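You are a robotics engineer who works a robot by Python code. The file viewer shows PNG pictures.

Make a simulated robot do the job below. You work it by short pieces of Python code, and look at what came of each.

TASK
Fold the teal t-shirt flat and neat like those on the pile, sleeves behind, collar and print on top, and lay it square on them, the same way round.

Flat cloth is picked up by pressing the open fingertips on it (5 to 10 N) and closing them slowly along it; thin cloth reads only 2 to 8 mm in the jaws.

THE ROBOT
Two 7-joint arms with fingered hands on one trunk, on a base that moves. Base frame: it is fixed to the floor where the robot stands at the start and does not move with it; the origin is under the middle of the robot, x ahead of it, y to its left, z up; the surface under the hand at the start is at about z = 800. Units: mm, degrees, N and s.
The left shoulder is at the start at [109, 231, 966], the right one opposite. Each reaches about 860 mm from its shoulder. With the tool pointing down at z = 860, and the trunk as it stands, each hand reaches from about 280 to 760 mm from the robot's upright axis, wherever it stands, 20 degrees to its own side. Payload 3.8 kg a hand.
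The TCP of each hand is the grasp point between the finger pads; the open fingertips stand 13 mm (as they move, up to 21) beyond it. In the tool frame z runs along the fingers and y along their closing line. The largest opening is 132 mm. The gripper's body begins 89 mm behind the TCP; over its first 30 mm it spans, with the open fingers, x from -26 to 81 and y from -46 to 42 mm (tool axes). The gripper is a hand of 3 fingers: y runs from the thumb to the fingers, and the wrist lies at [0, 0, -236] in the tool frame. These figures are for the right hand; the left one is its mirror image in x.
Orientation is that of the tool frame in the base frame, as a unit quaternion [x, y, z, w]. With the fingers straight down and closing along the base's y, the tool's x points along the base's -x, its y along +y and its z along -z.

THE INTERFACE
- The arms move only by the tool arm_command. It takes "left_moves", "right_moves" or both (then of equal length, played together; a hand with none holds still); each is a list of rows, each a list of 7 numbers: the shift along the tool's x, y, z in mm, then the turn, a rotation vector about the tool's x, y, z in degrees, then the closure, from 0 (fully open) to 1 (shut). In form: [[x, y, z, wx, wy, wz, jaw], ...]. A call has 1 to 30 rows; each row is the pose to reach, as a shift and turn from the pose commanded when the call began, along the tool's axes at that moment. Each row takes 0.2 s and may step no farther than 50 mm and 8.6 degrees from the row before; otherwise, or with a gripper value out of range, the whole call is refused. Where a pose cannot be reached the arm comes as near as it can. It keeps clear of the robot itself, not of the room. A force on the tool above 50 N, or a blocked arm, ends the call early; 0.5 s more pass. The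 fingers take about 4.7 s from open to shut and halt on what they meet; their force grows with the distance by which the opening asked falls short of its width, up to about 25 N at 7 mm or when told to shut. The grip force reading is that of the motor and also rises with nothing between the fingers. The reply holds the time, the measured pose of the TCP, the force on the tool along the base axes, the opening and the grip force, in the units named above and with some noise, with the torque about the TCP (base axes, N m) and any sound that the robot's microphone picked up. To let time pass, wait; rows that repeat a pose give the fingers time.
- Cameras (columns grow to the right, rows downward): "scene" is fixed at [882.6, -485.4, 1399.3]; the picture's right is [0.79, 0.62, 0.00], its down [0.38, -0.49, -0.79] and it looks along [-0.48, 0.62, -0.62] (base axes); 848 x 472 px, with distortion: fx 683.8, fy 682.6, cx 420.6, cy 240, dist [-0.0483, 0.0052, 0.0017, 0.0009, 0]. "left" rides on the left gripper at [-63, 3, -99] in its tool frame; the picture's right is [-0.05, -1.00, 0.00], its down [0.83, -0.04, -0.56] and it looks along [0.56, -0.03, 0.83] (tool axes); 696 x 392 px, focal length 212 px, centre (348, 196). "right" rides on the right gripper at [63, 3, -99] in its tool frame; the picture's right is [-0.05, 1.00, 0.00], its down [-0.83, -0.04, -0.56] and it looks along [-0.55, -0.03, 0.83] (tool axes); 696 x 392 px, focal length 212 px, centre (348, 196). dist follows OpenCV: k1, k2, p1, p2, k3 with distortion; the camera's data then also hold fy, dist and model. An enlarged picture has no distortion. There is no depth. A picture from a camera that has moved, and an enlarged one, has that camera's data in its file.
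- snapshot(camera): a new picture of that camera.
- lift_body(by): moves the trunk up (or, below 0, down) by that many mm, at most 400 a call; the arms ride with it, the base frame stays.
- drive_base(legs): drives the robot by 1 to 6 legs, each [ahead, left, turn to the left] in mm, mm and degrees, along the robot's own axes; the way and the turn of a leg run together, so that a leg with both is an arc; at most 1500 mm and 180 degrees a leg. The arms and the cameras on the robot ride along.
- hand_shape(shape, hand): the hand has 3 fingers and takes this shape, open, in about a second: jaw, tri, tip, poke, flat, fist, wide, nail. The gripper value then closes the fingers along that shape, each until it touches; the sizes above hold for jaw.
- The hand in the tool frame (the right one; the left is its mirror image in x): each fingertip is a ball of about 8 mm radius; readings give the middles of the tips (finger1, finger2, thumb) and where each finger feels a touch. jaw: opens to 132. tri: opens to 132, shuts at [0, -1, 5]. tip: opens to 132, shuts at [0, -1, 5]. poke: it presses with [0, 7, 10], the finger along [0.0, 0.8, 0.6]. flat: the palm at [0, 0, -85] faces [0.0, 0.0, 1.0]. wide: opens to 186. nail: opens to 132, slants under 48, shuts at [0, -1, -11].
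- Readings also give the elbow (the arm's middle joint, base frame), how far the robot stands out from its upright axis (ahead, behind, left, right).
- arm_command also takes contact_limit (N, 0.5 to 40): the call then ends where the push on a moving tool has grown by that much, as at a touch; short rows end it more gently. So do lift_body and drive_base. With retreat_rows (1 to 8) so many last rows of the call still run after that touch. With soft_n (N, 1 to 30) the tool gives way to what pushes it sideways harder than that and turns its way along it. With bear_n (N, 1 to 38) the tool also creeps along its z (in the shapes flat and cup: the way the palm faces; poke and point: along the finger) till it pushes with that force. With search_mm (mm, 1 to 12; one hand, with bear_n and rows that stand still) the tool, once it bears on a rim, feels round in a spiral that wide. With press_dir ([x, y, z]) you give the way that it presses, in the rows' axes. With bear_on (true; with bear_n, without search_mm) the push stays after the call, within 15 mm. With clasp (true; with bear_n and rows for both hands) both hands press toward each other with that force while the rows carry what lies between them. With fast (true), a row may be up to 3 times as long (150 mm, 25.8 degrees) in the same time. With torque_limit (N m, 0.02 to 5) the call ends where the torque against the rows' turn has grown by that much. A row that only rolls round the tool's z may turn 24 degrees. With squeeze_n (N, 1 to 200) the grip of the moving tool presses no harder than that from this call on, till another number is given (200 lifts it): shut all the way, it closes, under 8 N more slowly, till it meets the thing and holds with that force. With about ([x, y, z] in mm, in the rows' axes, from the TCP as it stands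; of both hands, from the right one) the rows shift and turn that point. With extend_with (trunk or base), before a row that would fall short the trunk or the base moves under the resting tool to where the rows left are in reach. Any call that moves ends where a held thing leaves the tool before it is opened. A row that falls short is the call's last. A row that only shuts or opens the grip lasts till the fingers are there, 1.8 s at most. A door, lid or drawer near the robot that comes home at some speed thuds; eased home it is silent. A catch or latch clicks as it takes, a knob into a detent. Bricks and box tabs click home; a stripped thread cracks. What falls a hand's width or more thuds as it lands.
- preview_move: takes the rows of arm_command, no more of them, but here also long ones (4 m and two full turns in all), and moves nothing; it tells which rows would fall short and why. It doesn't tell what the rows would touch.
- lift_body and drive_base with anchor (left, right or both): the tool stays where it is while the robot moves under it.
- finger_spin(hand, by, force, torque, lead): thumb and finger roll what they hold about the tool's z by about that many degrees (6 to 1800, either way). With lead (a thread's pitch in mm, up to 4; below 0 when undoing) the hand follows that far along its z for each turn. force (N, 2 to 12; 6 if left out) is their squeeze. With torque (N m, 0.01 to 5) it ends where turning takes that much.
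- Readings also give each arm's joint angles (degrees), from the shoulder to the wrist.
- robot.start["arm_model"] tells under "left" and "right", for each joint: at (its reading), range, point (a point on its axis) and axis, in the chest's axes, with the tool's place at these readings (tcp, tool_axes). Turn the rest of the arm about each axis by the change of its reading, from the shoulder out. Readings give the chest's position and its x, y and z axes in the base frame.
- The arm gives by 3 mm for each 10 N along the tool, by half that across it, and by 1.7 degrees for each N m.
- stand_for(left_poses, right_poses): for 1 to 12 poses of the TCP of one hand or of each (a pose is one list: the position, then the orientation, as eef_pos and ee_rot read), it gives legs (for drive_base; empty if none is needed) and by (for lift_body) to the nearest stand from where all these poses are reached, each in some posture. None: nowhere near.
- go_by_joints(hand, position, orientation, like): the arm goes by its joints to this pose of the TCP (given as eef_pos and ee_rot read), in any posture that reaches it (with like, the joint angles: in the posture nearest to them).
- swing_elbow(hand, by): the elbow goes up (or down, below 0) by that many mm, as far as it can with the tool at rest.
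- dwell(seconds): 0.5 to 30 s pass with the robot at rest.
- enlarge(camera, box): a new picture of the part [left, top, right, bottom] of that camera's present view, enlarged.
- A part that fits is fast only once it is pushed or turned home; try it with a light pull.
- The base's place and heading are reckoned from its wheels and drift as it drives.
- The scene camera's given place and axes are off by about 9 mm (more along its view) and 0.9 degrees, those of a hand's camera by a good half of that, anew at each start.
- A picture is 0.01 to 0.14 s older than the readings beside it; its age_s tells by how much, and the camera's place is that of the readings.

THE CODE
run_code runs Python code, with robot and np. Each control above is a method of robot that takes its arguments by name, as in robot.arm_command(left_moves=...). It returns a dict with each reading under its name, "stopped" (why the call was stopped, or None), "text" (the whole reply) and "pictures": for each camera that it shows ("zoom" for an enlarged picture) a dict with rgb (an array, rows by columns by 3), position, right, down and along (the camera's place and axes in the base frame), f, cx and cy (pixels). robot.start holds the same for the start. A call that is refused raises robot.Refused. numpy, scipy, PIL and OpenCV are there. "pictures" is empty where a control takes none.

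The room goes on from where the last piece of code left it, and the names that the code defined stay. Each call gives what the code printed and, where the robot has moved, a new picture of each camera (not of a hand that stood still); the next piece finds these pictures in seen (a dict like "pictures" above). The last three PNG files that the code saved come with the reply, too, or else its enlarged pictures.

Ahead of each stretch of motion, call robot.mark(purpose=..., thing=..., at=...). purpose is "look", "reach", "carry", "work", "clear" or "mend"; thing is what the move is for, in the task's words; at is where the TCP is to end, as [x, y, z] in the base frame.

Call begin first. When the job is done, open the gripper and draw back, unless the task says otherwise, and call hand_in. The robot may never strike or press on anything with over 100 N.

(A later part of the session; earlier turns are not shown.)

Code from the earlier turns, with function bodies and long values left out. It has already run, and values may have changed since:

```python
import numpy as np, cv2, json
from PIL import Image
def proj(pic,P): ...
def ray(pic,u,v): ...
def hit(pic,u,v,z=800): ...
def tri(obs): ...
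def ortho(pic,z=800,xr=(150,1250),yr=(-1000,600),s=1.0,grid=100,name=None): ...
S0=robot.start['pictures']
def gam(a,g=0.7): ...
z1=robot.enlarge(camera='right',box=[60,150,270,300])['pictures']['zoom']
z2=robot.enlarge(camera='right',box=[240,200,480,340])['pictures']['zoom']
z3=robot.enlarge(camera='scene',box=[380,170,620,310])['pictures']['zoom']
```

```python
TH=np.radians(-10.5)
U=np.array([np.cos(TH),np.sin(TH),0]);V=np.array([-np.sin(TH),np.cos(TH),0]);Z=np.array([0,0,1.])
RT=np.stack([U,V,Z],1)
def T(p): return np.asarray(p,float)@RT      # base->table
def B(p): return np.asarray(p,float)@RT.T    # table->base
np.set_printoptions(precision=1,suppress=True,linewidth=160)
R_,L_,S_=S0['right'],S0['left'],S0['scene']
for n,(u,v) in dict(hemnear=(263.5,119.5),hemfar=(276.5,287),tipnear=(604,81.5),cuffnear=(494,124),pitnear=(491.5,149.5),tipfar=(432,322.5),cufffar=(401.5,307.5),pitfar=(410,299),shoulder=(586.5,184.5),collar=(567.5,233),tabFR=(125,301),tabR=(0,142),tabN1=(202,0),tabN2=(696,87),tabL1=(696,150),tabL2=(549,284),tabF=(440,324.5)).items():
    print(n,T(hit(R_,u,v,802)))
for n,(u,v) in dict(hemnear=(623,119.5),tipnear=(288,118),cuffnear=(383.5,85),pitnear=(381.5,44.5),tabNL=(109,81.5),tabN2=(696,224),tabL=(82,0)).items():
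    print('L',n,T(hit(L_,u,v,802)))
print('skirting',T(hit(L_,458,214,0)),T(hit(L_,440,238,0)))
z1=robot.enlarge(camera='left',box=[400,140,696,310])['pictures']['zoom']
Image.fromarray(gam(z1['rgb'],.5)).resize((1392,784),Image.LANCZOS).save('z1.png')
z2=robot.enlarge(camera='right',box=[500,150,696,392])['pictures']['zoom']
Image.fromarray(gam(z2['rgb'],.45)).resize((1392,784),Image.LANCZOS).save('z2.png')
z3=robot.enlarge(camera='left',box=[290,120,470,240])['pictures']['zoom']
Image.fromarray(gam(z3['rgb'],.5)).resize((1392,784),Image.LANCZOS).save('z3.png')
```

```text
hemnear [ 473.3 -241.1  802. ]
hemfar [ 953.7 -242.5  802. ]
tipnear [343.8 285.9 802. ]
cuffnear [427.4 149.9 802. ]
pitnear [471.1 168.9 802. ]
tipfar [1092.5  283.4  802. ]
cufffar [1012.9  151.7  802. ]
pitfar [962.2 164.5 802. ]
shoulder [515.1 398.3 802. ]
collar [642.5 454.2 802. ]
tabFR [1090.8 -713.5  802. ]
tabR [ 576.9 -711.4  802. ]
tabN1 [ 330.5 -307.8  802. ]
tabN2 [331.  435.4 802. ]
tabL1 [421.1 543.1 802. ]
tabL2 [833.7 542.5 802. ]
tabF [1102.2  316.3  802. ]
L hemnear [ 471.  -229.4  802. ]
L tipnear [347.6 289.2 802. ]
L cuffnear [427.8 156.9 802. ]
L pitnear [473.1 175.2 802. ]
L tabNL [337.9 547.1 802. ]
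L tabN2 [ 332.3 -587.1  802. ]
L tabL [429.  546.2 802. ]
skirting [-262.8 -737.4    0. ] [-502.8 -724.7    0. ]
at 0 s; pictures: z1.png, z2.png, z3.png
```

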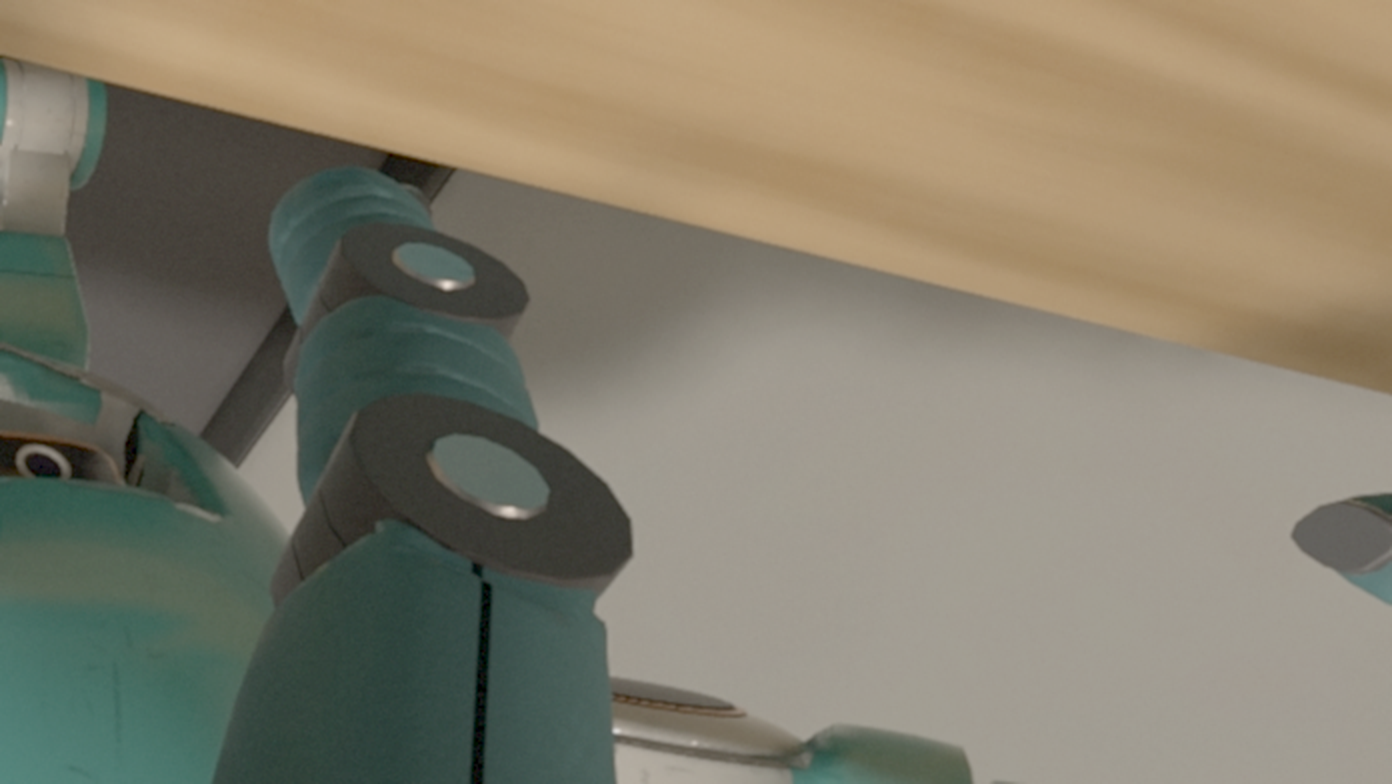

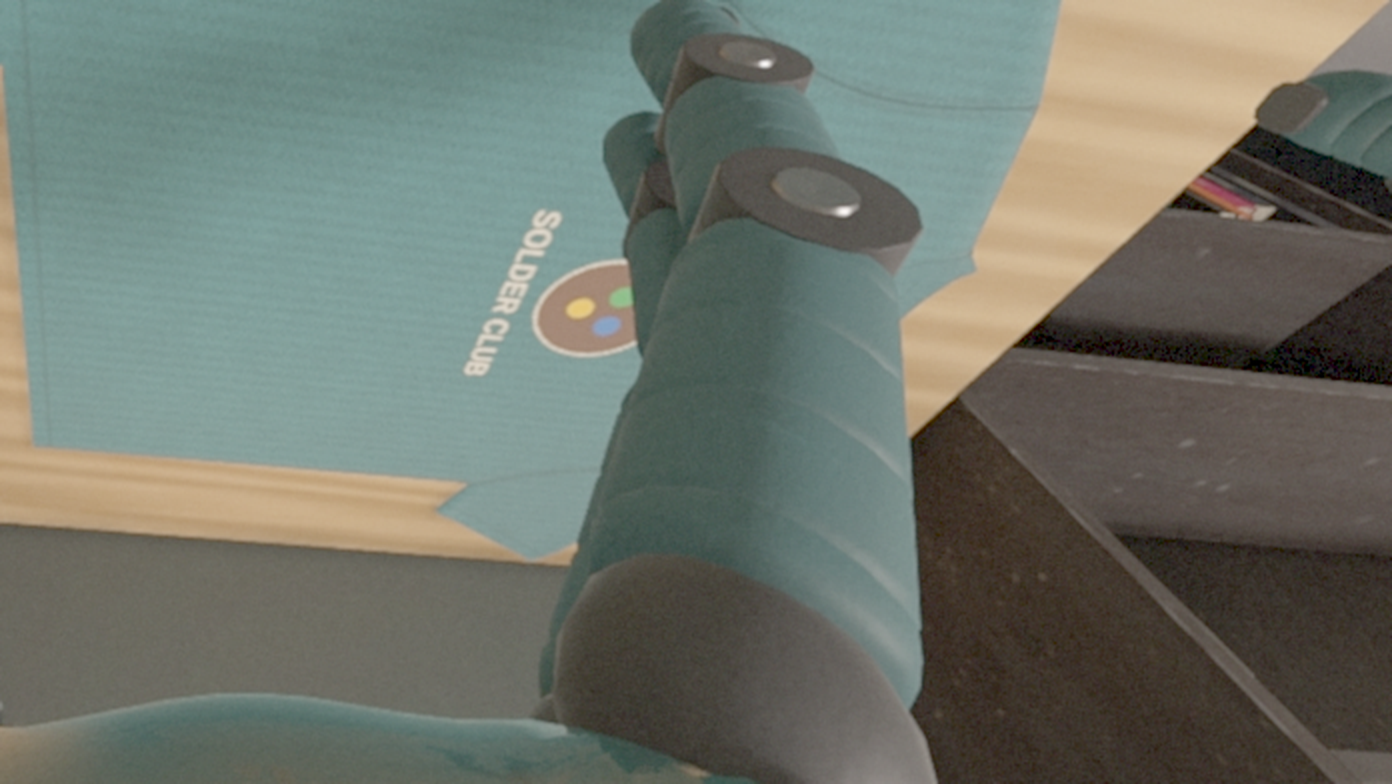

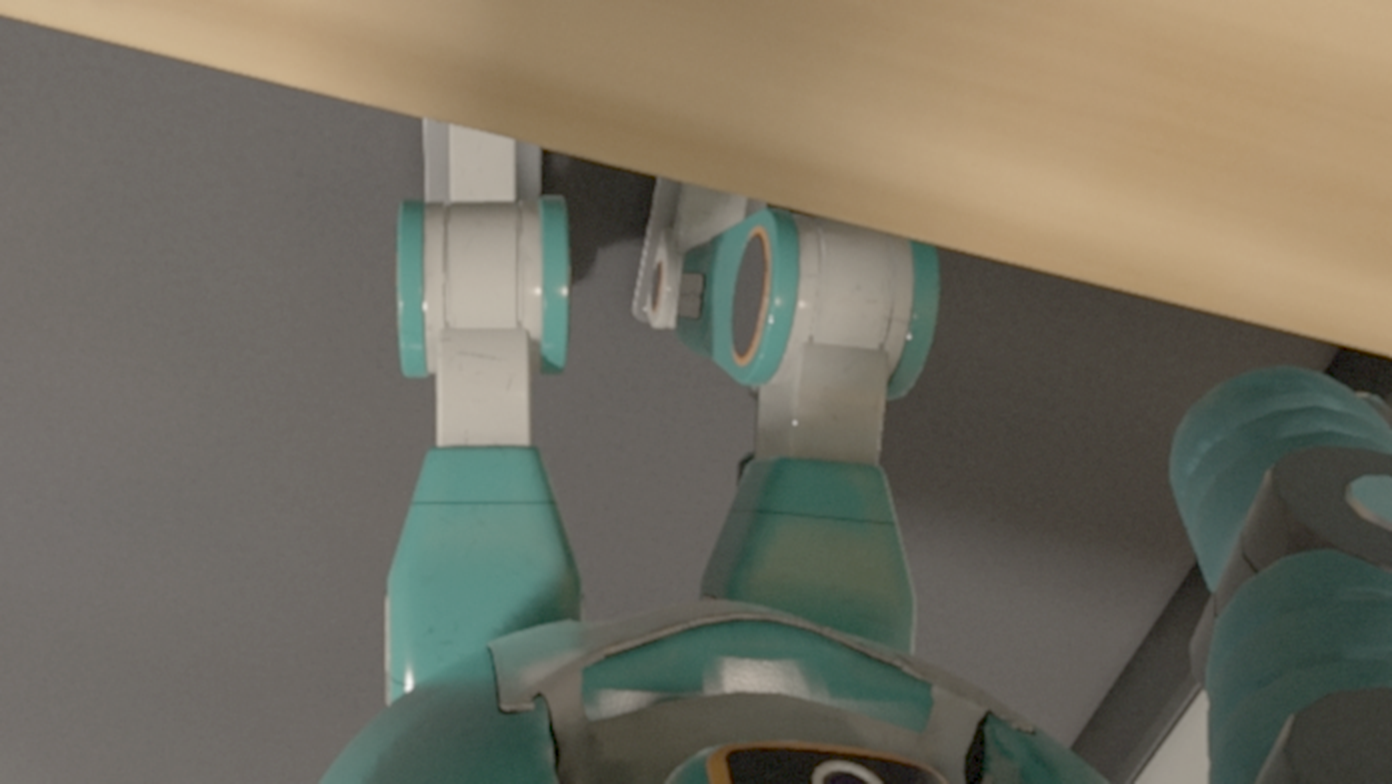

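```python
from scipy.spatial.transform import Rotation as Rot, Slerp
from scipy.optimize import least_squares
AM=robot.start['arm_model']
def fk(h,q,cp,cR,pts=False):
    m=AM[h]; R=np.eye(3); t=np.zeros(3); P=[]
    for i in range(7):
        p=np.array(m['point'][i]); a=np.array(m['axis'][i]); a=a/np.linalg.norm(a)
        P.append(R@p+t)
        Ri=Rot.from_rotvec(a*np.radians(q[i]-m['at'][i])).as_matrix()
        t=t+R@(p-Ri@p); R=R@Ri
    tcp=R@np.array(m['tcp'])+t; Rt=R@np.array(m['tool_axes']).T
    if pts: return cp+cR@tcp, cR@Rt, np.array([cp+cR@p for p in P])
    return cp+cR@tcp, cR@Rt
def chest(r): return np.array(r['chest position']),np.array(r['chest axes']).T
cp0,cR0=chest(robot.start)
for h in ('left','right'):
    print(fk(h,AM[h]['at'],cp0,cR0,True))
# pile size by print scale
zp=robot.enlarge(camera='right',box=[60,150,270,300])['pictures']['zoom']
def orthoT(pic,z,ur,vr,s=2.0,grid=50,name=None,g=0.75):
    us=np.arange(ur[1],ur[0],-1/s); vs=np.arange(vr[1],vr[0],-1/s)
    X,Y=np.meshgrid(us,vs,indexing='ij')
    uv=proj(pic,B(np.stack([X,Y,np.full_like(X,z)],-1)))
    uv=np.nan_to_num(uv,nan=-1e4).astype(np.float32)
    im=gam(cv2.remap(pic['rgb'],uv[...,0],uv[...,1],cv2.INTER_CUBIC),g)
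    if grid:
        ov=im.copy()
        for x in range(int(np.ceil(ur[0]/grid))*grid,int(ur[1]),grid):
            r=int((ur[1]-x)*s); cv2.line(ov,(0,r),(im.shape[1],r),(255,255,255),1)
            for o in (im,ov): cv2.putText(o,str(x),(2,r-2),0,0.45,(255,255,0),1)
        for y in range(int(np.ceil(vr[0]/grid))*grid,int(vr[1]),grid):
            c=int((vr[1]-y)*s); cv2.line(ov,(c,0),(c,im.shape[0]),(255,255,255),1)
            for o in (im,ov): cv2.putText(o,str(y),(c+2,12),0,0.45,(255,255,0),1)
        im=cv2.addWeighted(im,0.78,ov,0.22,0)
    if name: Image.fromarray(im).save(name)
    return im
orthoT(zp,835,(520,1020),(-700,-200),name='p1.png')
orthoT(S_,802,(300,1000),(-280,560),s=1.6,name='p2.png')
orthoT(R_,802,(300,1150),(-280,560),s=1.4,name='p3.png');
```

```text
(array([ 420.9,  126. , 1051.6]), array([[-1., -0., -0.],
       [-0.,  1.,  0.],
       [ 0.,  0., -1.]]), array([[  81. ,  174. ,  939.8],
       [ 109. ,  231.4,  965.8],
       [ 174.8,  281.8, 1015.7],
       [ 336.6,  374.9, 1146. ],
       [ 377.8,  303.9, 1202.7],
       [ 421.1,  125.6, 1288. ],
       [ 421.1,  125.7, 1232.9]]))
(array([ 399.6, -178.8, 1073.6]), array([[-1., -0., -0.],
       [-0.,  1.,  0.],
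       [ 0.,  0., -1.]]), array([[  81. , -173.8,  939.8],
       [ 106.5, -230.9,  969. ],
       [ 157.3, -292.9, 1023.1],
       [ 287.3, -415.1, 1164.5],
       [ 334.9, -350.3, 1223.5],
       [ 400.1, -179.3, 1309.9],
       [ 400. , -179.2, 1254.9]]))
at 0 s; pictures: p1.png, p2.png, p3.png
```

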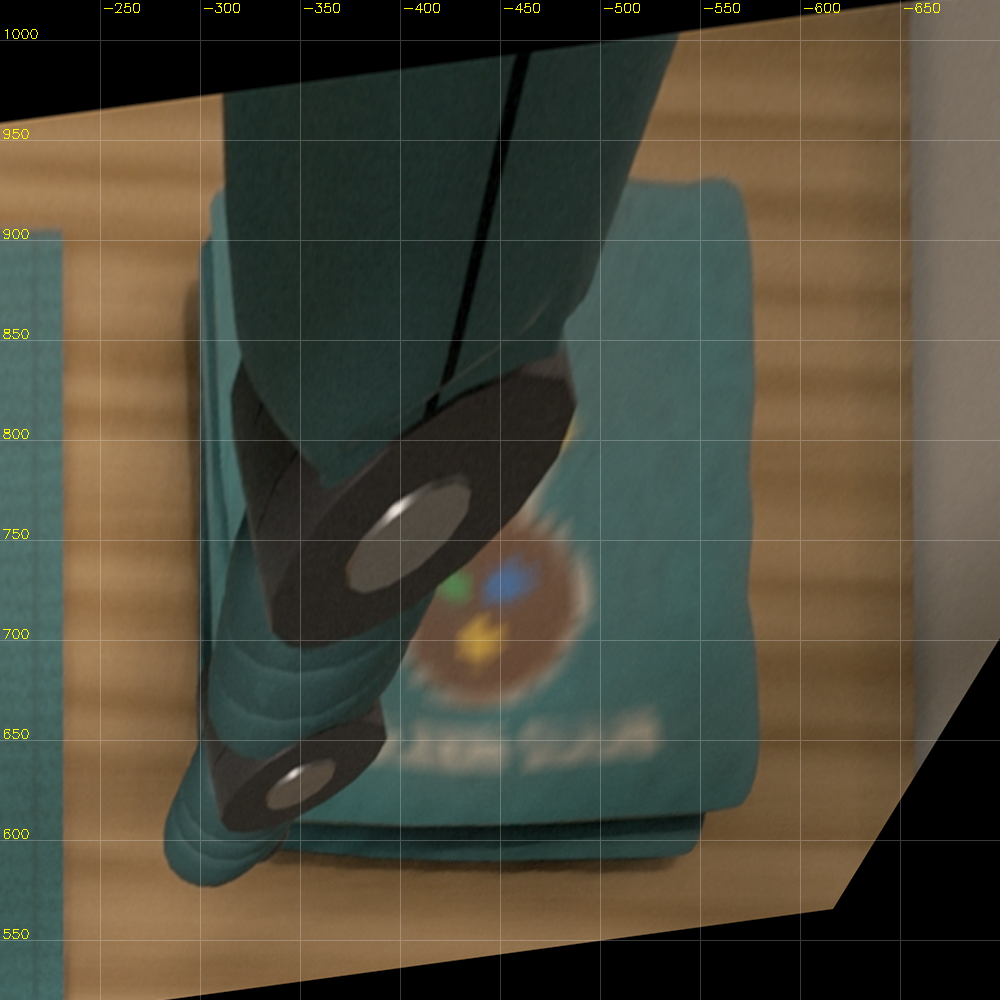

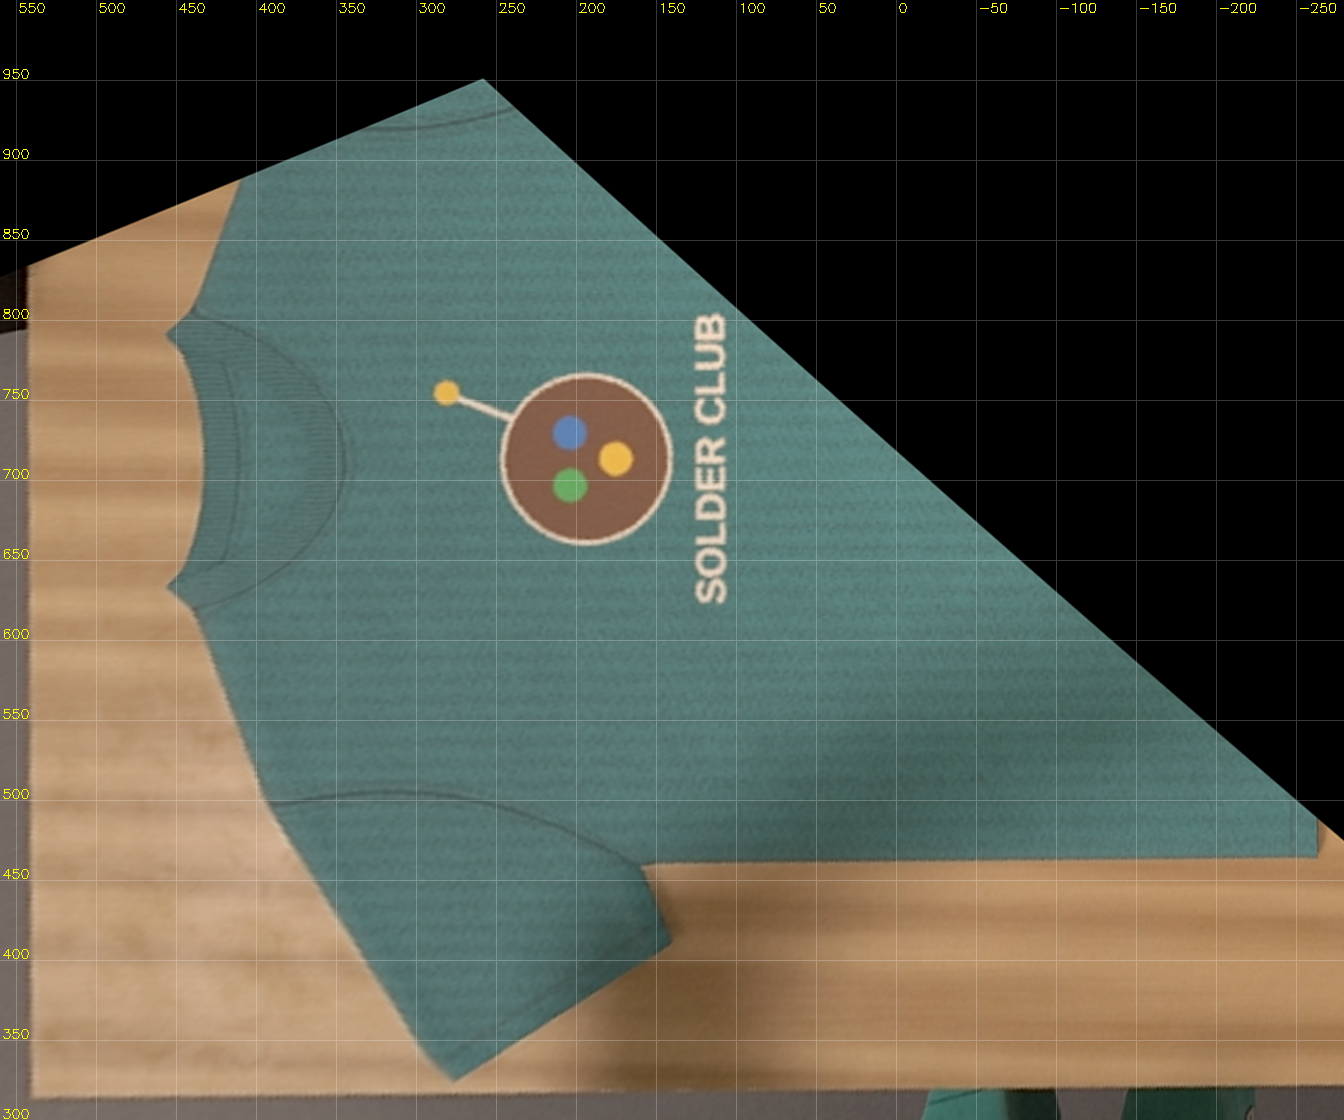

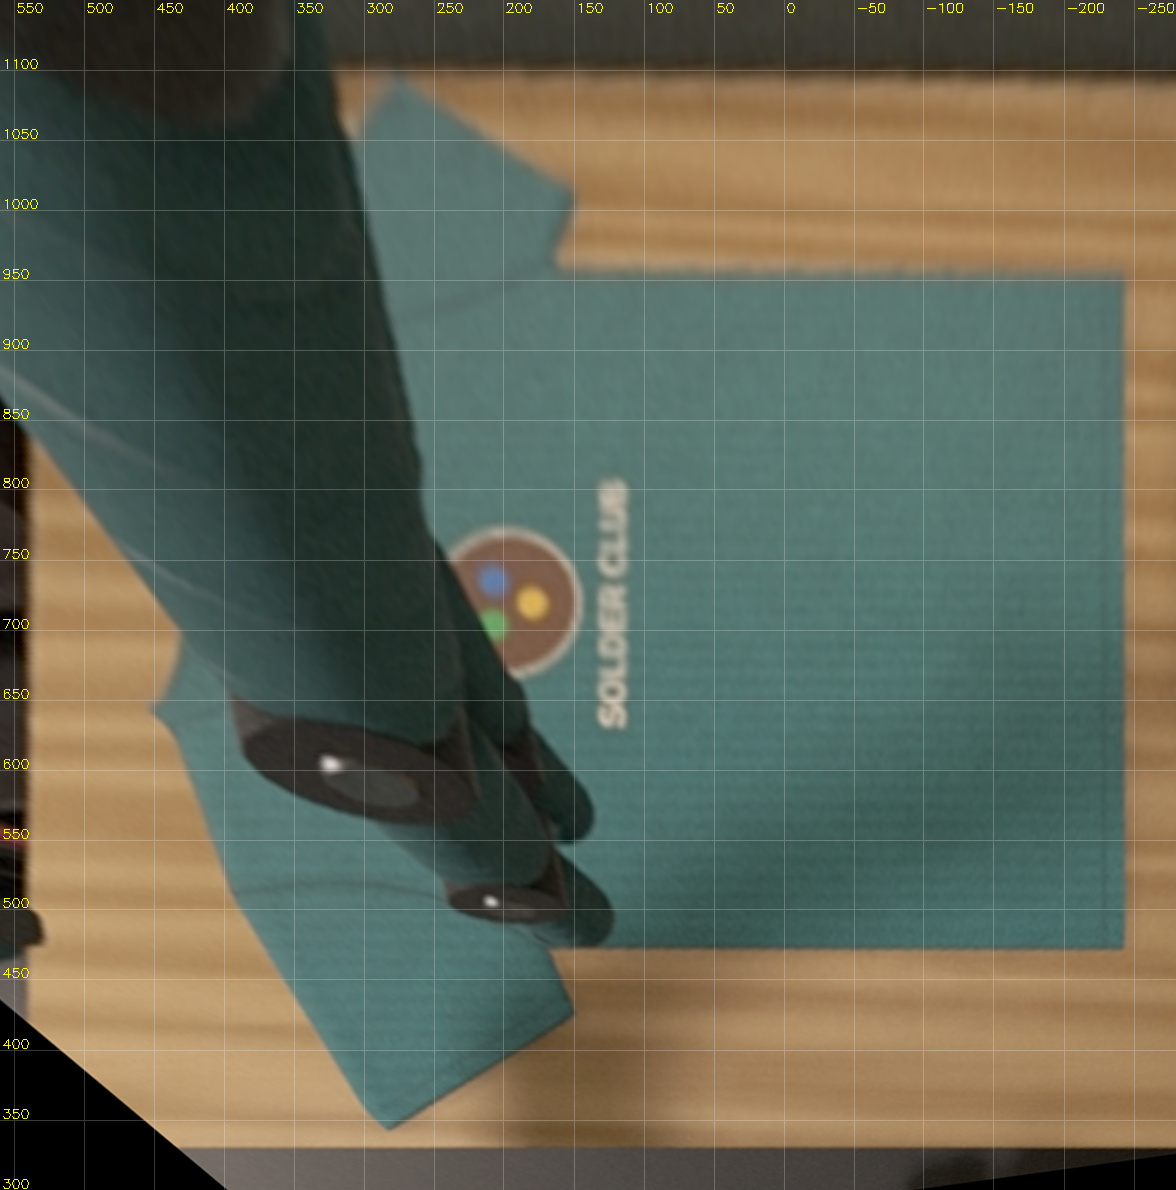

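```python
def ori(yaw,tilt=0,roll=0):
    """tool orientation in base frame. yaw: direction (deg, table frame) of tool y when vertical; tilt: fingers swing toward +u; roll: fingers swing toward +v"""
    a=np.radians(yaw); y=np.array([np.cos(a),np.sin(a),0]); z=np.array([0,0,-1.]); x=np.cross(y,z)
    R=np.stack([x,y,z],1)
    R=Rot.from_euler('y',-tilt,degrees=True).as_matrix()@Rot.from_euler('x',roll,degrees=True).as_matrix()@R
    return RT@R
def pose(r,h): return np.array(r[h+'_eef_pos']),Rot.from_quat(r[h+'_ee_rot']).as_matrix()
def rows_from(p0,R0,poses):
    out=[]
    for p,R,j in poses:
        out.append(list(R0.T@(np.array(p)-p0))+list(np.degrees(Rot.from_matrix(R0.T@R).as_rotvec()))+[float(j)])
    return [[float(x) for x in r] for r in out]
def path1(v,yaw):
    return [(B([585,v,900]),ori(yaw),.6),(B([585,v,812]),ori(yaw),.6),(B([560,v,1000]),ori(yaw,20),1),(B([500,v,1200]),ori(yaw,45),1),(B([450,v,1330]),ori(yaw,60),1),(B([600,v,1190]),ori(yaw,50),1),(B([730,v,1060]),ori(yaw,45),1),(B([580,v,920]),ori(yaw,45),1),(B([450,v,815]),ori(yaw,45),1)]
r0=robot.start
for yaw in (180,0):
    r=robot.preview_move(left_moves=rows_from(*pose(r0,'left'),path1(392,yaw)),right_moves=rows_from(*pose(r0,'right'),path1(-215,yaw)))
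    print(yaw,r['text']); print(r.keys())
```

```text
180 right hand would fall short: row 4, 5, 6, 9 (row 4: joint 1, 6 at its end (1 is at the shoulder); short by 51.0 mm and 6.0 degrees; the last pose is in reach with the trunk moved by -200.0 mm; with extend_with the robot looks for a place from which the rows are in reach)
left fingertips at the last pose, as now bent (base frame): [[468.0, 324.0, 759.0], [464.0, 301.0, 759.0], [569.0, 293.0, 865.0]]
right fingertips at the last pose, as now bent (base frame): [[353.0, -296.0, 759.0], [357.0, -273.0, 759.0], [458.0, -304.0, 865.0]]
dict_keys(['stopped', 'text', 'right hand would fall short', 'left fingertips at the last pose, as now bent (base frame)', 'right fingertips at the last pose, as now bent (base frame)', 'pictures'])
0 right hand would fall short: row 4, 5, 6, 9 (row 4: joint 1, 6 at its end (1 is at the shoulder); short by 49.0 mm and 7.0 degrees; the last pose is in reach with the trunk moved by -200.0 mm; with extend_with the robot looks for a place from which the rows are in reach)
left fingertips at the last pose, as now bent (base frame): [[567.0, 282.0, 864.0], [571.0, 305.0, 864.0], [464.0, 313.0, 759.0]]
right fingertips at the last pose, as now bent (base frame): [[460.0, -292.0, 864.0], [456.0, -315.0, 864.0], [354.0, -284.0, 759.0]]
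dict_keys(['stopped', 'text', 'right hand would fall short', 'left fingertips at the last pose, as now bent (base frame)', 'right fingertips at the last pose, as now bent (base frame)', 'pictures'])
at 0 s; pictures: scene
```

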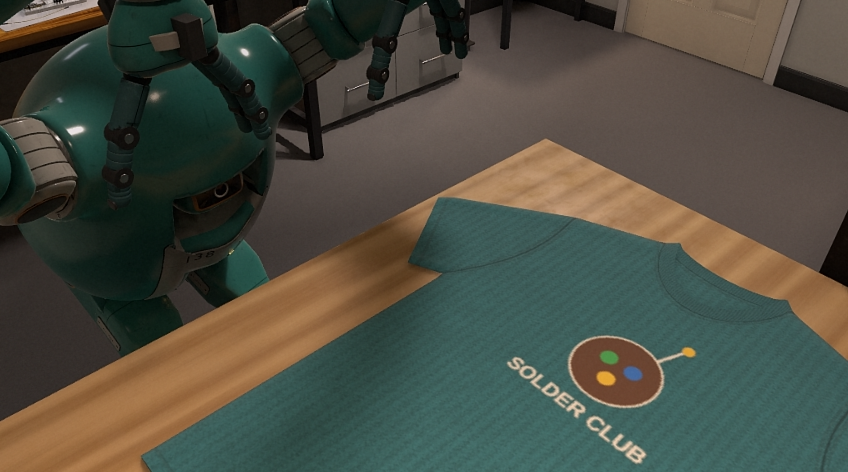

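```python
def fkJ(h,q,cp,cR):
    m=AM[h]; R=np.eye(3); t=np.zeros(3); P=[];A=[]
    for i in range(7):
        p=PT[h][i]; a=AX[h][i]
        P.append(R@p+t); A.append(R@a)
        th=np.radians(q[i]-m['at'][i]); K=np.array([[0,-a[2],a[1]],[a[2],0,-a[0]],[-a[1],a[0],0]])
        Ri=np.eye(3)+np.sin(th)*K+(1-np.cos(th))*K@K
        t=t+R@(p-Ri@p); R=R@Ri
    tcp=R@np.array(m['tcp'])+t; Rt=R@TA[h]
    P=np.array(P);A=np.array(A)
    J=np.vstack([cR@np.cross(A,tcp-P).T, 250*cR@A.T])*np.pi/180
    return cp+cR@tcp,cR@Rt,J,P@cR.T+cp
PT={h:np.array(AM[h]['point']) for h in AM}; AX={h:np.array(AM[h]['axis'])/np.linalg.norm(AM[h]['axis'],axis=1)[:,None] for h in AM}
TA={h:Rot.from_matrix(np.array(AM[h]['tool_axes']).T).as_matrix() for h in AM}; RG={h:np.array(AM[h]['range']) for h in AM}
def ik(h,p,R,q0,cp,cR,it=60,k=0.6):
    q=np.array(q0,float); lo,hi=RG[h].T; mid=(lo+hi)/2; half=(hi-lo)/2
    for n in range(it):
        p1,R1,J,P=fkJ(h,q,cp,cR)
        e=np.r_[p-p1,250*Rot.from_matrix(R@R1.T).as_rotvec()]
        Jp=J.T@np.linalg.inv(J@J.T+0.05*np.eye(6))
        g=-((q-mid)/half)**5*12*k if n<it-8 else 0*q
        dq=Jp@e+(np.eye(7)-Jp@J)@g
        dq*=min(1,10/max(np.abs(dq).max(),1e-9))
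        q=np.clip(q+dq,lo,hi)
    p1,R1,J,P=fkJ(h,q,cp,cR)
    e=np.r_[p-p1,250*Rot.from_matrix(R@R1.T).as_rotvec()]
    return q,np.linalg.norm(e),np.min(np.minimum(q-lo,hi-q)),P
def chest_guess(u,v,hd,up):
    f=1-up/236; bow=35.6*f
    Rb=RT@Rot.from_euler('z',hd,degrees=True).as_matrix()
    return B([u,v,0])+Rb@np.array([65*f,0,951+up]), Rb@Rot.from_euler('y',bow,degrees=True).as_matrix()
def track(h,poses,q0,cp,cR,pr=True):
    q=q0;out=[]
    for p,R,*_ in poses:
        q,e,m,P=ik(h,p,R,q,cp,cR); out.append((q,e,m,P))
        if pr: print(h[0],T(p),np.round(q),'err %.0f margin %.0f'%(e,m),'elbow',np.round(T(P[3])))
    return out
def path1(v,yaw,u1=520):
    return [(B([585,v,900]),ori(yaw),.6),(B([585,v,812]),ori(yaw),.6),(B([580,v,1000]),ori(yaw,20),1),(B([560,v,1200]),ori(yaw,50),1),(B([u1,v,1330]),ori(yaw,65),1),(B([u1+140,v,1190]),ori(yaw,60),1),(B([u1+280,v,1060]),ori(yaw,55),1),(B([u1+130,v,920]),ori(yaw,45),1),(B([u1,v,815]),ori(yaw,40),1)]
for stand in [(0,0,10.5,150),(0,0,10.5,230),(40,90,0,200)]:
    print(stand); cp,cR=chest_guess(*stand)
    track('left',path1(392,180),AM['left']['at'],cp,cR); track('right',path1(-215,180),AM['right']['at'],cp,cR)
```

```text
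(0, 0, 10.5, 150)
l [585. 392. 900.] [104.  51. -92.  53. -73.  83.  12.] err 0 margin 32 elbow [ 289.  424. 1162.]
l [585. 392. 812.] [ 95.  48. -89.  52. -78.  77.  12.] err 0 margin 38 elbow [ 294.  423. 1110.]
l [ 580.  392. 1000.] [107.  69. -82.  81. -83.  74.  25.] err 0 margin 41 elbow [ 217.  489. 1202.]
l [ 560.  392. 1200.] [115.  85. -69.  98. -93.  68.  34.] err 0 margin 46 elbow [ 135.  522. 1239.]
l [ 520.  392. 1330.] [119.  89. -58. 100. -95.  70.  35.] err 0 margin 44 elbow [ 106.  526. 1253.]
l [ 660.  392. 1190.] [ 108.   74.  -69.   86. -105.   54.   34.] err 0 margin 58 elbow [ 192.  501. 1216.]
l [ 800.  392. 1060.] [104.  44. -74.  37. -93.  42.   8.] err 0 margin 35 elbow [ 310.  390. 1159.]
l [650. 392. 920.] [  90.   69.  -80.   89. -114.   43.   44.] err 0 margin 50 elbow [ 211.  507. 1136.]
l [520. 392. 815.] [  66.   79.  -68.  113. -134.   46.   58.] err 0 margin 30 elbow [ 131.  550. 1087.]
r [ 585. -215.  900.] [  98.   75.  -83.   91.  101.  -82. -133.] err 0 margin 33 elbow [ 363. -413. 1171.]
r [ 585. -215.  812.] [  85.   71.  -79.   90.   93.  -76. -132.] err 0 margin 39 elbow [ 371. -412. 1118.]
r [ 580. -215. 1000.] [ 102.   86.  -75.  110.   90.  -81. -121.] err 0 margin 34 elbow [ 317. -452. 1203.]
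r [ 560. -215. 1200.] [ 119.   95.  -65.  121.   81.  -88. -115.] err 0 margin 23 elbow [ 267. -471. 1246.]
r [ 520. -215. 1330.] [ 131.   93.  -59.  119.   78.  -96. -118.] err 0 margin 19 elbow [ 257. -464. 1271.]
r [ 660. -215. 1190.] [ 112.   89.  -70.  112.   63.  -73. -116.] err 0 margin 32 elbow [ 297. -457. 1231.]
r [ 800. -215. 1060.] [ 101.   72.  -79.   83.   58.  -54. -122.] err 0 margin 50 elbow [ 370. -398. 1184.]
r [ 650. -215.  920.] [  87.   84.  -79.  117.   48.  -61. -100.] err 0 margin 27 elbow [ 324. -459. 1154.]
r [ 520. -215.  815.] [ 67.  85. -78. 137.  29. -69. -83.] err 0 margin 7 elbow [ 300. -483. 1109.]
(0, 0, 10.5, 230)
l [585. 392. 900.] [ 84.  36. -91.  35. -74.  79.   3.] err 0 margin 33 elbow [ 290.  380. 1186.]
l [585. 392. 812.] [ 76.  22. -84.  11. -80.  75.  -9.] err 1 margin 9 elbow [ 302.  320. 1119.]
l [ 580.  392. 1000.] [ 87.  61. -82.  77. -88.  66.  25.] err 0 margin 49 elbow [ 214.  478. 1245.]
l [ 560.  392. 1200.] [  94.   81.  -73.  102. -100.   56.   39.] err 0 margin 42 elbow [ 116.  525. 1301.]
l [ 520.  392. 1330.] [ 100.   90.  -65.  108. -102.   56.   42.] err 0 margin 36 elbow [  66.  533. 1321.]
l [ 660.  392. 1190.] [  91.   69.  -75.   86. -112.   43.   41.] err 0 margin 52 elbow [ 178.  499. 1276.]
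l [ 800.  392. 1060.] [ 88.  26. -70.  11. -81.  35. -14.] err 3 margin 9 elbow [ 313.  319. 1197.]
l [650. 392. 920.] [  73.   57.  -82.   78. -120.   35.   44.] err 0 margin 44 elbow [ 212.  484. 1174.]
l [520. 392. 815.] [  46.   64.  -65.   99. -141.   42.   53.] err 0 margin 23 elbow [ 121.  527. 1097.]
r [ 585. -215.  900.] [  78.   64.  -85.   83.   96.  -75. -135.] err 0 margin 37 elbow [ 360. -397. 1211.]
r [ 585. -215.  812.] [  67.   57.  -79.   77.   88.  -71. -136.] err 0 margin 36 elbow [ 362. -387. 1147.]
r [ 580. -215. 1000.] [  81.   77.  -77.  107.   81.  -73. -119.] err 0 margin 37 elbow [ 314. -448. 1252.]
r [ 560. -215. 1200.] [  98.   91.  -71.  127.   70.  -77. -108.] err 0 margin 17 elbow [ 248. -481. 1314.]
r [ 520. -215. 1330.] [ 111.   95.  -65.  130.   71.  -84. -108.] err 0 margin 14 elbow [ 218. -486. 1340.]
r [ 660. -215. 1190.] [  93.   84.  -76.  114.   52.  -65. -106.] err 0 margin 30 elbow [ 285. -461. 1296.]
r [ 800. -215. 1060.] [  84.   63.  -83.   77.   51.  -46. -116.] err 0 margin 56 elbow [ 364. -386. 1234.]
r [ 650. -215.  920.] [ 67.  72. -81. 108.  37. -56. -96.] err 0 margin 36 elbow [ 323. -446. 1189.]
r [ 520. -215.  815.] [ 48.  72. -80. 124.  18. -65. -83.] err 0 margin 20 elbow [ 287. -472. 1126.]
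(40, 90, 0, 200)
l [585. 392. 900.] [ 91.  65. -92.  85. -78.  74.  36.] err 0 margin 41 elbow [ 334.  537. 1212.]
l [585. 392. 812.] [ 79.  60. -88.  81. -86.  69.  36.] err 0 margin 46 elbow [ 343.  532. 1154.]
l [ 580.  392. 1000.] [ 92.  80. -81. 107. -92.  71.  49.] err 0 margin 37 elbow [ 272.  585. 1243.]
l [ 560.  392. 1200.] [ 103.   96.  -67.  124. -101.   71.   58.] err 0 margin 20 elbow [ 189.  613. 1284.]
l [ 520.  392. 1330.] [ 110.  100.  -55.  125. -100.   76.   57.] err 0 margin 19 elbow [ 159.  616. 1297.]
l [ 660.  392. 1190.] [  94.   86.  -68.  112. -119.   60.   60.] err 0 margin 32 elbow [ 243.  597. 1261.]
l [ 800.  392. 1060.] [  90.   63.  -79.   78. -121.   44.   52.] err 0 margin 43 elbow [ 341.  529. 1209.]
l [650. 392. 920.] [  69.   75.  -73.  110. -137.   53.   70.] err 0 margin 27 elbow [ 275.  595. 1160.]
l [520. 392. 815.] [  35.   75.  -54.  127. -155.   60.   74.] err 0 margin 9 elbow [ 198.  625. 1076.]
r [ 585. -215.  900.] [  85.   65.  -83.   85.   97.  -78. -144.] err 0 margin 28 elbow [ 331. -363. 1193.]
r [ 585. -215.  812.] [  74.   60.  -79.   81.   89.  -73. -144.] err 0 margin 28 elbow [ 337. -358. 1134.]
r [ 580. -215. 1000.] [  88.   80.  -74.  107.   86.  -74. -132.] err 0 margin 37 elbow [ 271. -409. 1231.]
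r [ 560. -215. 1200.] [ 100.   96.  -64.  123.   79.  -72. -123.] err 0 margin 21 elbow [ 189. -435. 1280.]
r [ 520. -215. 1330.] [ 108.  100.  -54.  124.   80.  -76. -124.] err 0 margin 20 elbow [ 158. -437. 1295.]
r [ 660. -215. 1190.] [  96.   87.  -70.  112.   61.  -59. -120.] err 0 margin 32 elbow [ 240. -418. 1265.]
r [ 800. -215. 1060.] [  92.   64.  -83.   78.   60.  -42. -127.] err 0 margin 45 elbow [ 340. -349. 1218.]
r [ 650. -215.  920.] [  76.   77.  -83.  110.   43.  -49. -106.] err 0 margin 34 elbow [ 279. -411. 1182.]
r [ 520. -215.  815.] [ 55.  80. -80. 127.  22. -54. -92.] err 0 margin 17 elbow [ 228. -441. 1134.]
at 0 s; pictures: none, as the robot has not moved
```

```python
last=robot.start
def show(r):
    print('t',r.get('time_s'),'stopped',r.get('stopped'))
    for h in ('left','right'):
        p,R=pose(r,h); Rt=RT.T@R
        print(h,'T',T(p),'z_tool',np.round(Rt[:,2],2).tolist(),'y_tool',np.round(Rt[:,1],2).tolist(),'F',T(r[h+'_ft_force']),'gap',r[h+'_finger_gap'],'grip',r[h+'_gripper_force'])
        print('    q',r[h+'_joint angles'],'elbow',T(r[h+'_elbow']),'tips',r[h+'_fingertips'])
    known=('left_','right_','stopped','text','time_s','pictures')
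    print({k:v for k,v in r.items() if not k.startswith(known) or 'touch' in k})
robot.mark(purpose='reach',thing='teal t-shirt',at=B([585,-215,815]).tolist())
last=robot.lift_body(by=140,anchor='both')
print(last['text'])
```

```text
time_s: 2.7
left_eef_pos: [420.9, 125.7, 1051.0]
left_ee_rot: [-0.001, 1.0, 0.0, -0.002]
left_ft_force: [0.0, 0.1, 0.0]
left_moment: [-0.02, -0.01, 0.0]
left_finger_gap: 132.0
left_gripper_force: 0.0
left_shape: jaw
left_fingertips: [[-12.4, 73.6, 5.1], [11.7, 73.2, 5.8], [0.0, -74.9, 4.1]]
left_joint angles: [136.9, 67.8, -77.7, 110.7, -60.6, 96.5, -15.0]
left_elbow: [320.0, 403.1, 1240.0]
right_eef_pos: [399.6, -179.0, 1072.8]
right_ee_rot: [-0.002, 1.0, 0.001, -0.002]
right_ft_force: [-0.3, -0.1, -0.2]
right_moment: [0.02, -0.05, 0.01]
right_finger_gap: 132.0
right_gripper_force: 0.2
right_shape: jaw
right_fingertips: [[11.9, 73.9, 4.2], [-12.5, 74.2, 4.4], [-1.0, -75.4, 3.7]]
right_joint angles: [150.1, 78.6, -91.3, 115.1, 125.4, -94.6, -23.0]
right_elbow: [263.0, -442.0, 1267.9]
trunk travel left (down, up): [-386.0, 96.0]
robot x, y, heading: [-1.0, 3.2, 0.1]
stands out: [510.0, 280.0, 460.0, 510.0]
chest position: [39.0, 0.1, 1082.6]
chest axes: [[0.8994, 0.0, -0.4371], [0.0, 1.0, 0.0], [0.4371, 0.0, 0.8994]]
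at 3 s; pictures: scene
```

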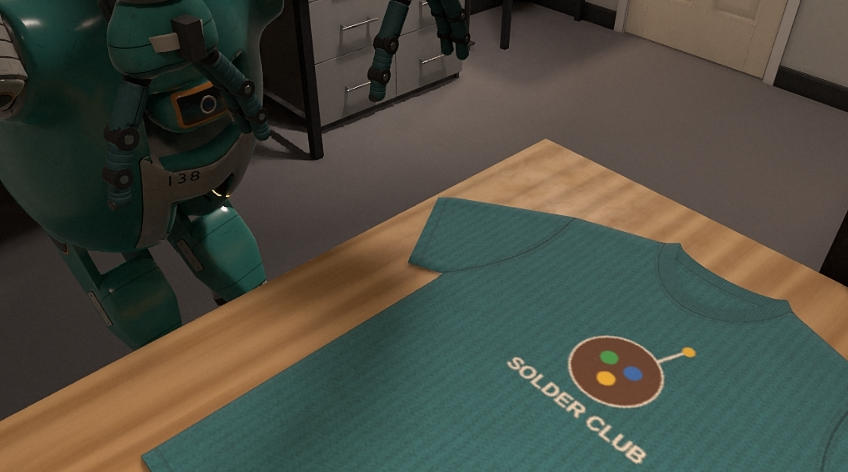

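```python
from scipy.interpolate import PchipInterpolator
JAW={'left':0.,'right':0.}
def interp(p0,R0,j0,wps,n,ease=0.5,ts=None):
    """wps: list of (p,R,jaw); n rows; smooth path"""
    P=np.array([p0]+[w[0] for w in wps]); Rs=Rot.from_matrix([R0]+[w[1] for w in wps]); Js=[j0]+[w[2] for w in wps]
    if ts is None:
        d=np.maximum(np.linalg.norm(np.diff(P,axis=0),axis=1),1e-3); ts=np.r_[0,np.cumsum(d)]/d.sum()
    else: ts=np.r_[0,ts]
    s=np.arange(1,n+1)/n; s=(1-ease)*s+ease*(0.5-0.5*np.cos(np.pi*s)); s=np.clip(s,0,1)
    Pi=PchipInterpolator(ts,P)(s); Ri=Slerp(ts,Rs)(s).as_matrix(); Ji=np.interp(s,ts,Js)
    return list(zip(Pi,Ri,Ji))
def plan(wl,wr,n,ease=0.5,ts=None):
    kw={}
    for h,w in (('left',wl),('right',wr)):
        if w:
            p0,R0=pose(last,h); kw[h+'_moves']=rows_from(p0,R0,interp(p0,R0,JAW[h],w,n,ease,ts))
    return kw
def run(kw,**opt):
    global last
    last=robot.arm_command(**kw,**opt)
    for h in JAW:
        if h+'_moves' in kw: JAW[h]=kw[h+'_moves'][-1][6]
    show(last); return last
def prev(kw):
    t=robot.preview_move(**kw)['text']; print(t); return t
kw=plan([(B([500,310,1010]),ori(135),.62)],[(B([520,-170,1020]),ori(108),.62)],14)
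t=prev(kw)
if 'would fall short' not in t:
    robot.mark(purpose='reach',thing='teal t-shirt',at=B([585,-215,815]).tolist())
    run(kw); S1=last['pictures']
```

```text
every row is in reach
left fingertips at the last pose, as now bent (base frame): [[516.0, 282.0, 1006.0], [496.0, 268.0, 1006.0], [591.0, 152.0, 1007.0]]
right fingertips at the last pose, as now bent (base frame): [[459.0, -190.0, 1016.0], [482.0, -187.0, 1016.0], [490.0, -336.0, 1017.0]]
t 6.0 stopped None
left T [ 499.9  310.5 1010.7] z_tool [0.0, 0.0, -1.0] y_tool [-0.71, 0.71, -0.0] F [ 0.  -0.1 -0.2] gap 45.2 grip 0.0
    q [129.3, 68.6, -85.4, 88.1, -70.2, 95.0, -7.7] elbow [ 247.1  466.8 1211. ] tips [[-11.6, 30.0, 4.9], [12.2, 30.9, 5.4], [0.9, -29.1, 2.3]]
right T [ 520.  -170.3 1020.9] z_tool [0.0, 0.0, -1.0] y_tool [-0.31, 0.95, 0.0] F [-0.  -0.3  0.1] gap 46.7 grip 0.0
    q [137.6, 83.3, -93.5, 104.5, 114.2, -92.6, -48.6] elbow [ 345.1 -412.1 1229.9] tips [[12.0, 31.6, 4.9], [-11.3, 32.6, 4.6], [0.0, -31.1, 3.7]]
{"left joints allow a turn about the tool's z of": [160.0, -200.0], "right joints allow a turn about the tool's z of": [230.0, -120.0], 'trunk travel left (down, up)': [-386.0, 96.0], 'robot x, y, heading': [-1.0, 3.2, 0.1], 'stands out': [630.0, 280.0, 480.0, 540.0], 'chest position': [38.3, -0.1, 1085.6], 'chest axes': [[0.9019, 0.0, -0.4318], [0.0, 1.0, 0.0001], [0.4318, -0.0001, 0.9019]]}
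at 6 s; pictures: scene, right, left
```

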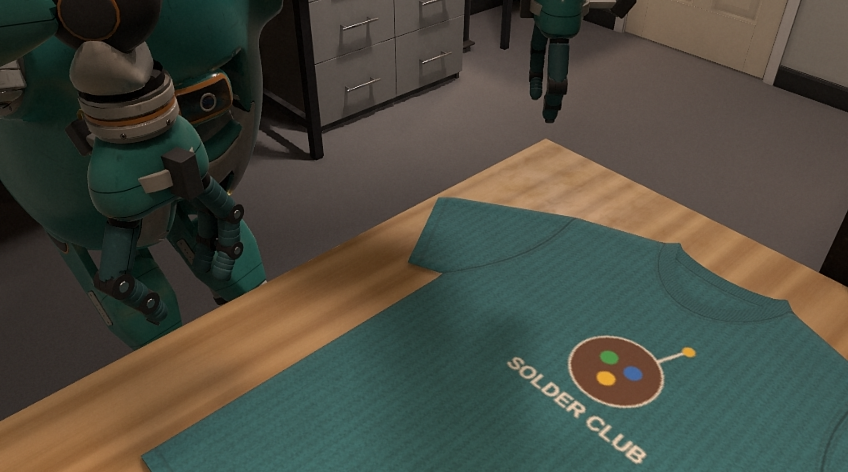

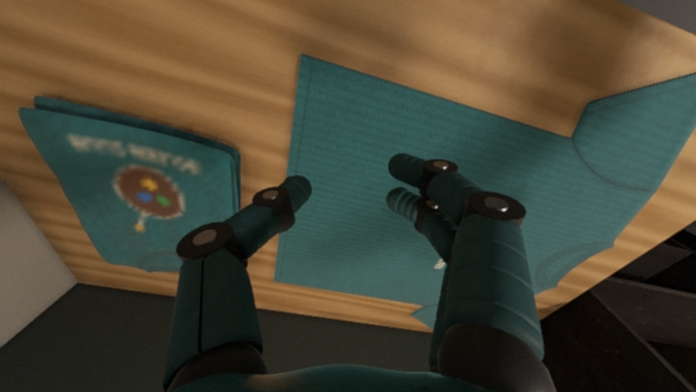

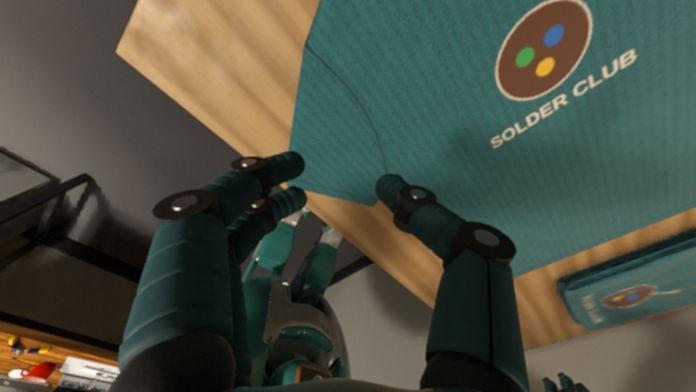

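```python
zr=robot.enlarge(camera='right',box=[0,80,290,290])['pictures']['zoom']
zl=robot.enlarge(camera='left',box=[536,220,696,340])['pictures']['zoom']
def sv(z,name,g=0.7,k=2): Image.fromarray(gam(z['rgb'],g)).resize((z['rgb'].shape[1]*k,z['rgb'].shape[0]*k),Image.LANCZOS).save(name)
sv(zr,'z1.png');sv(zl,'z2.png')
a=orthoT(zr,835,(520,1020),(-700,-200),s=1.6); b=orthoT(zp,835,(520,1020),(-700,-200),s=1.6)
Image.fromarray(np.hstack([a,b])).save('p1.png')
```

```text
at 6 s; pictures: z1.png, z2.png, p1.png
```

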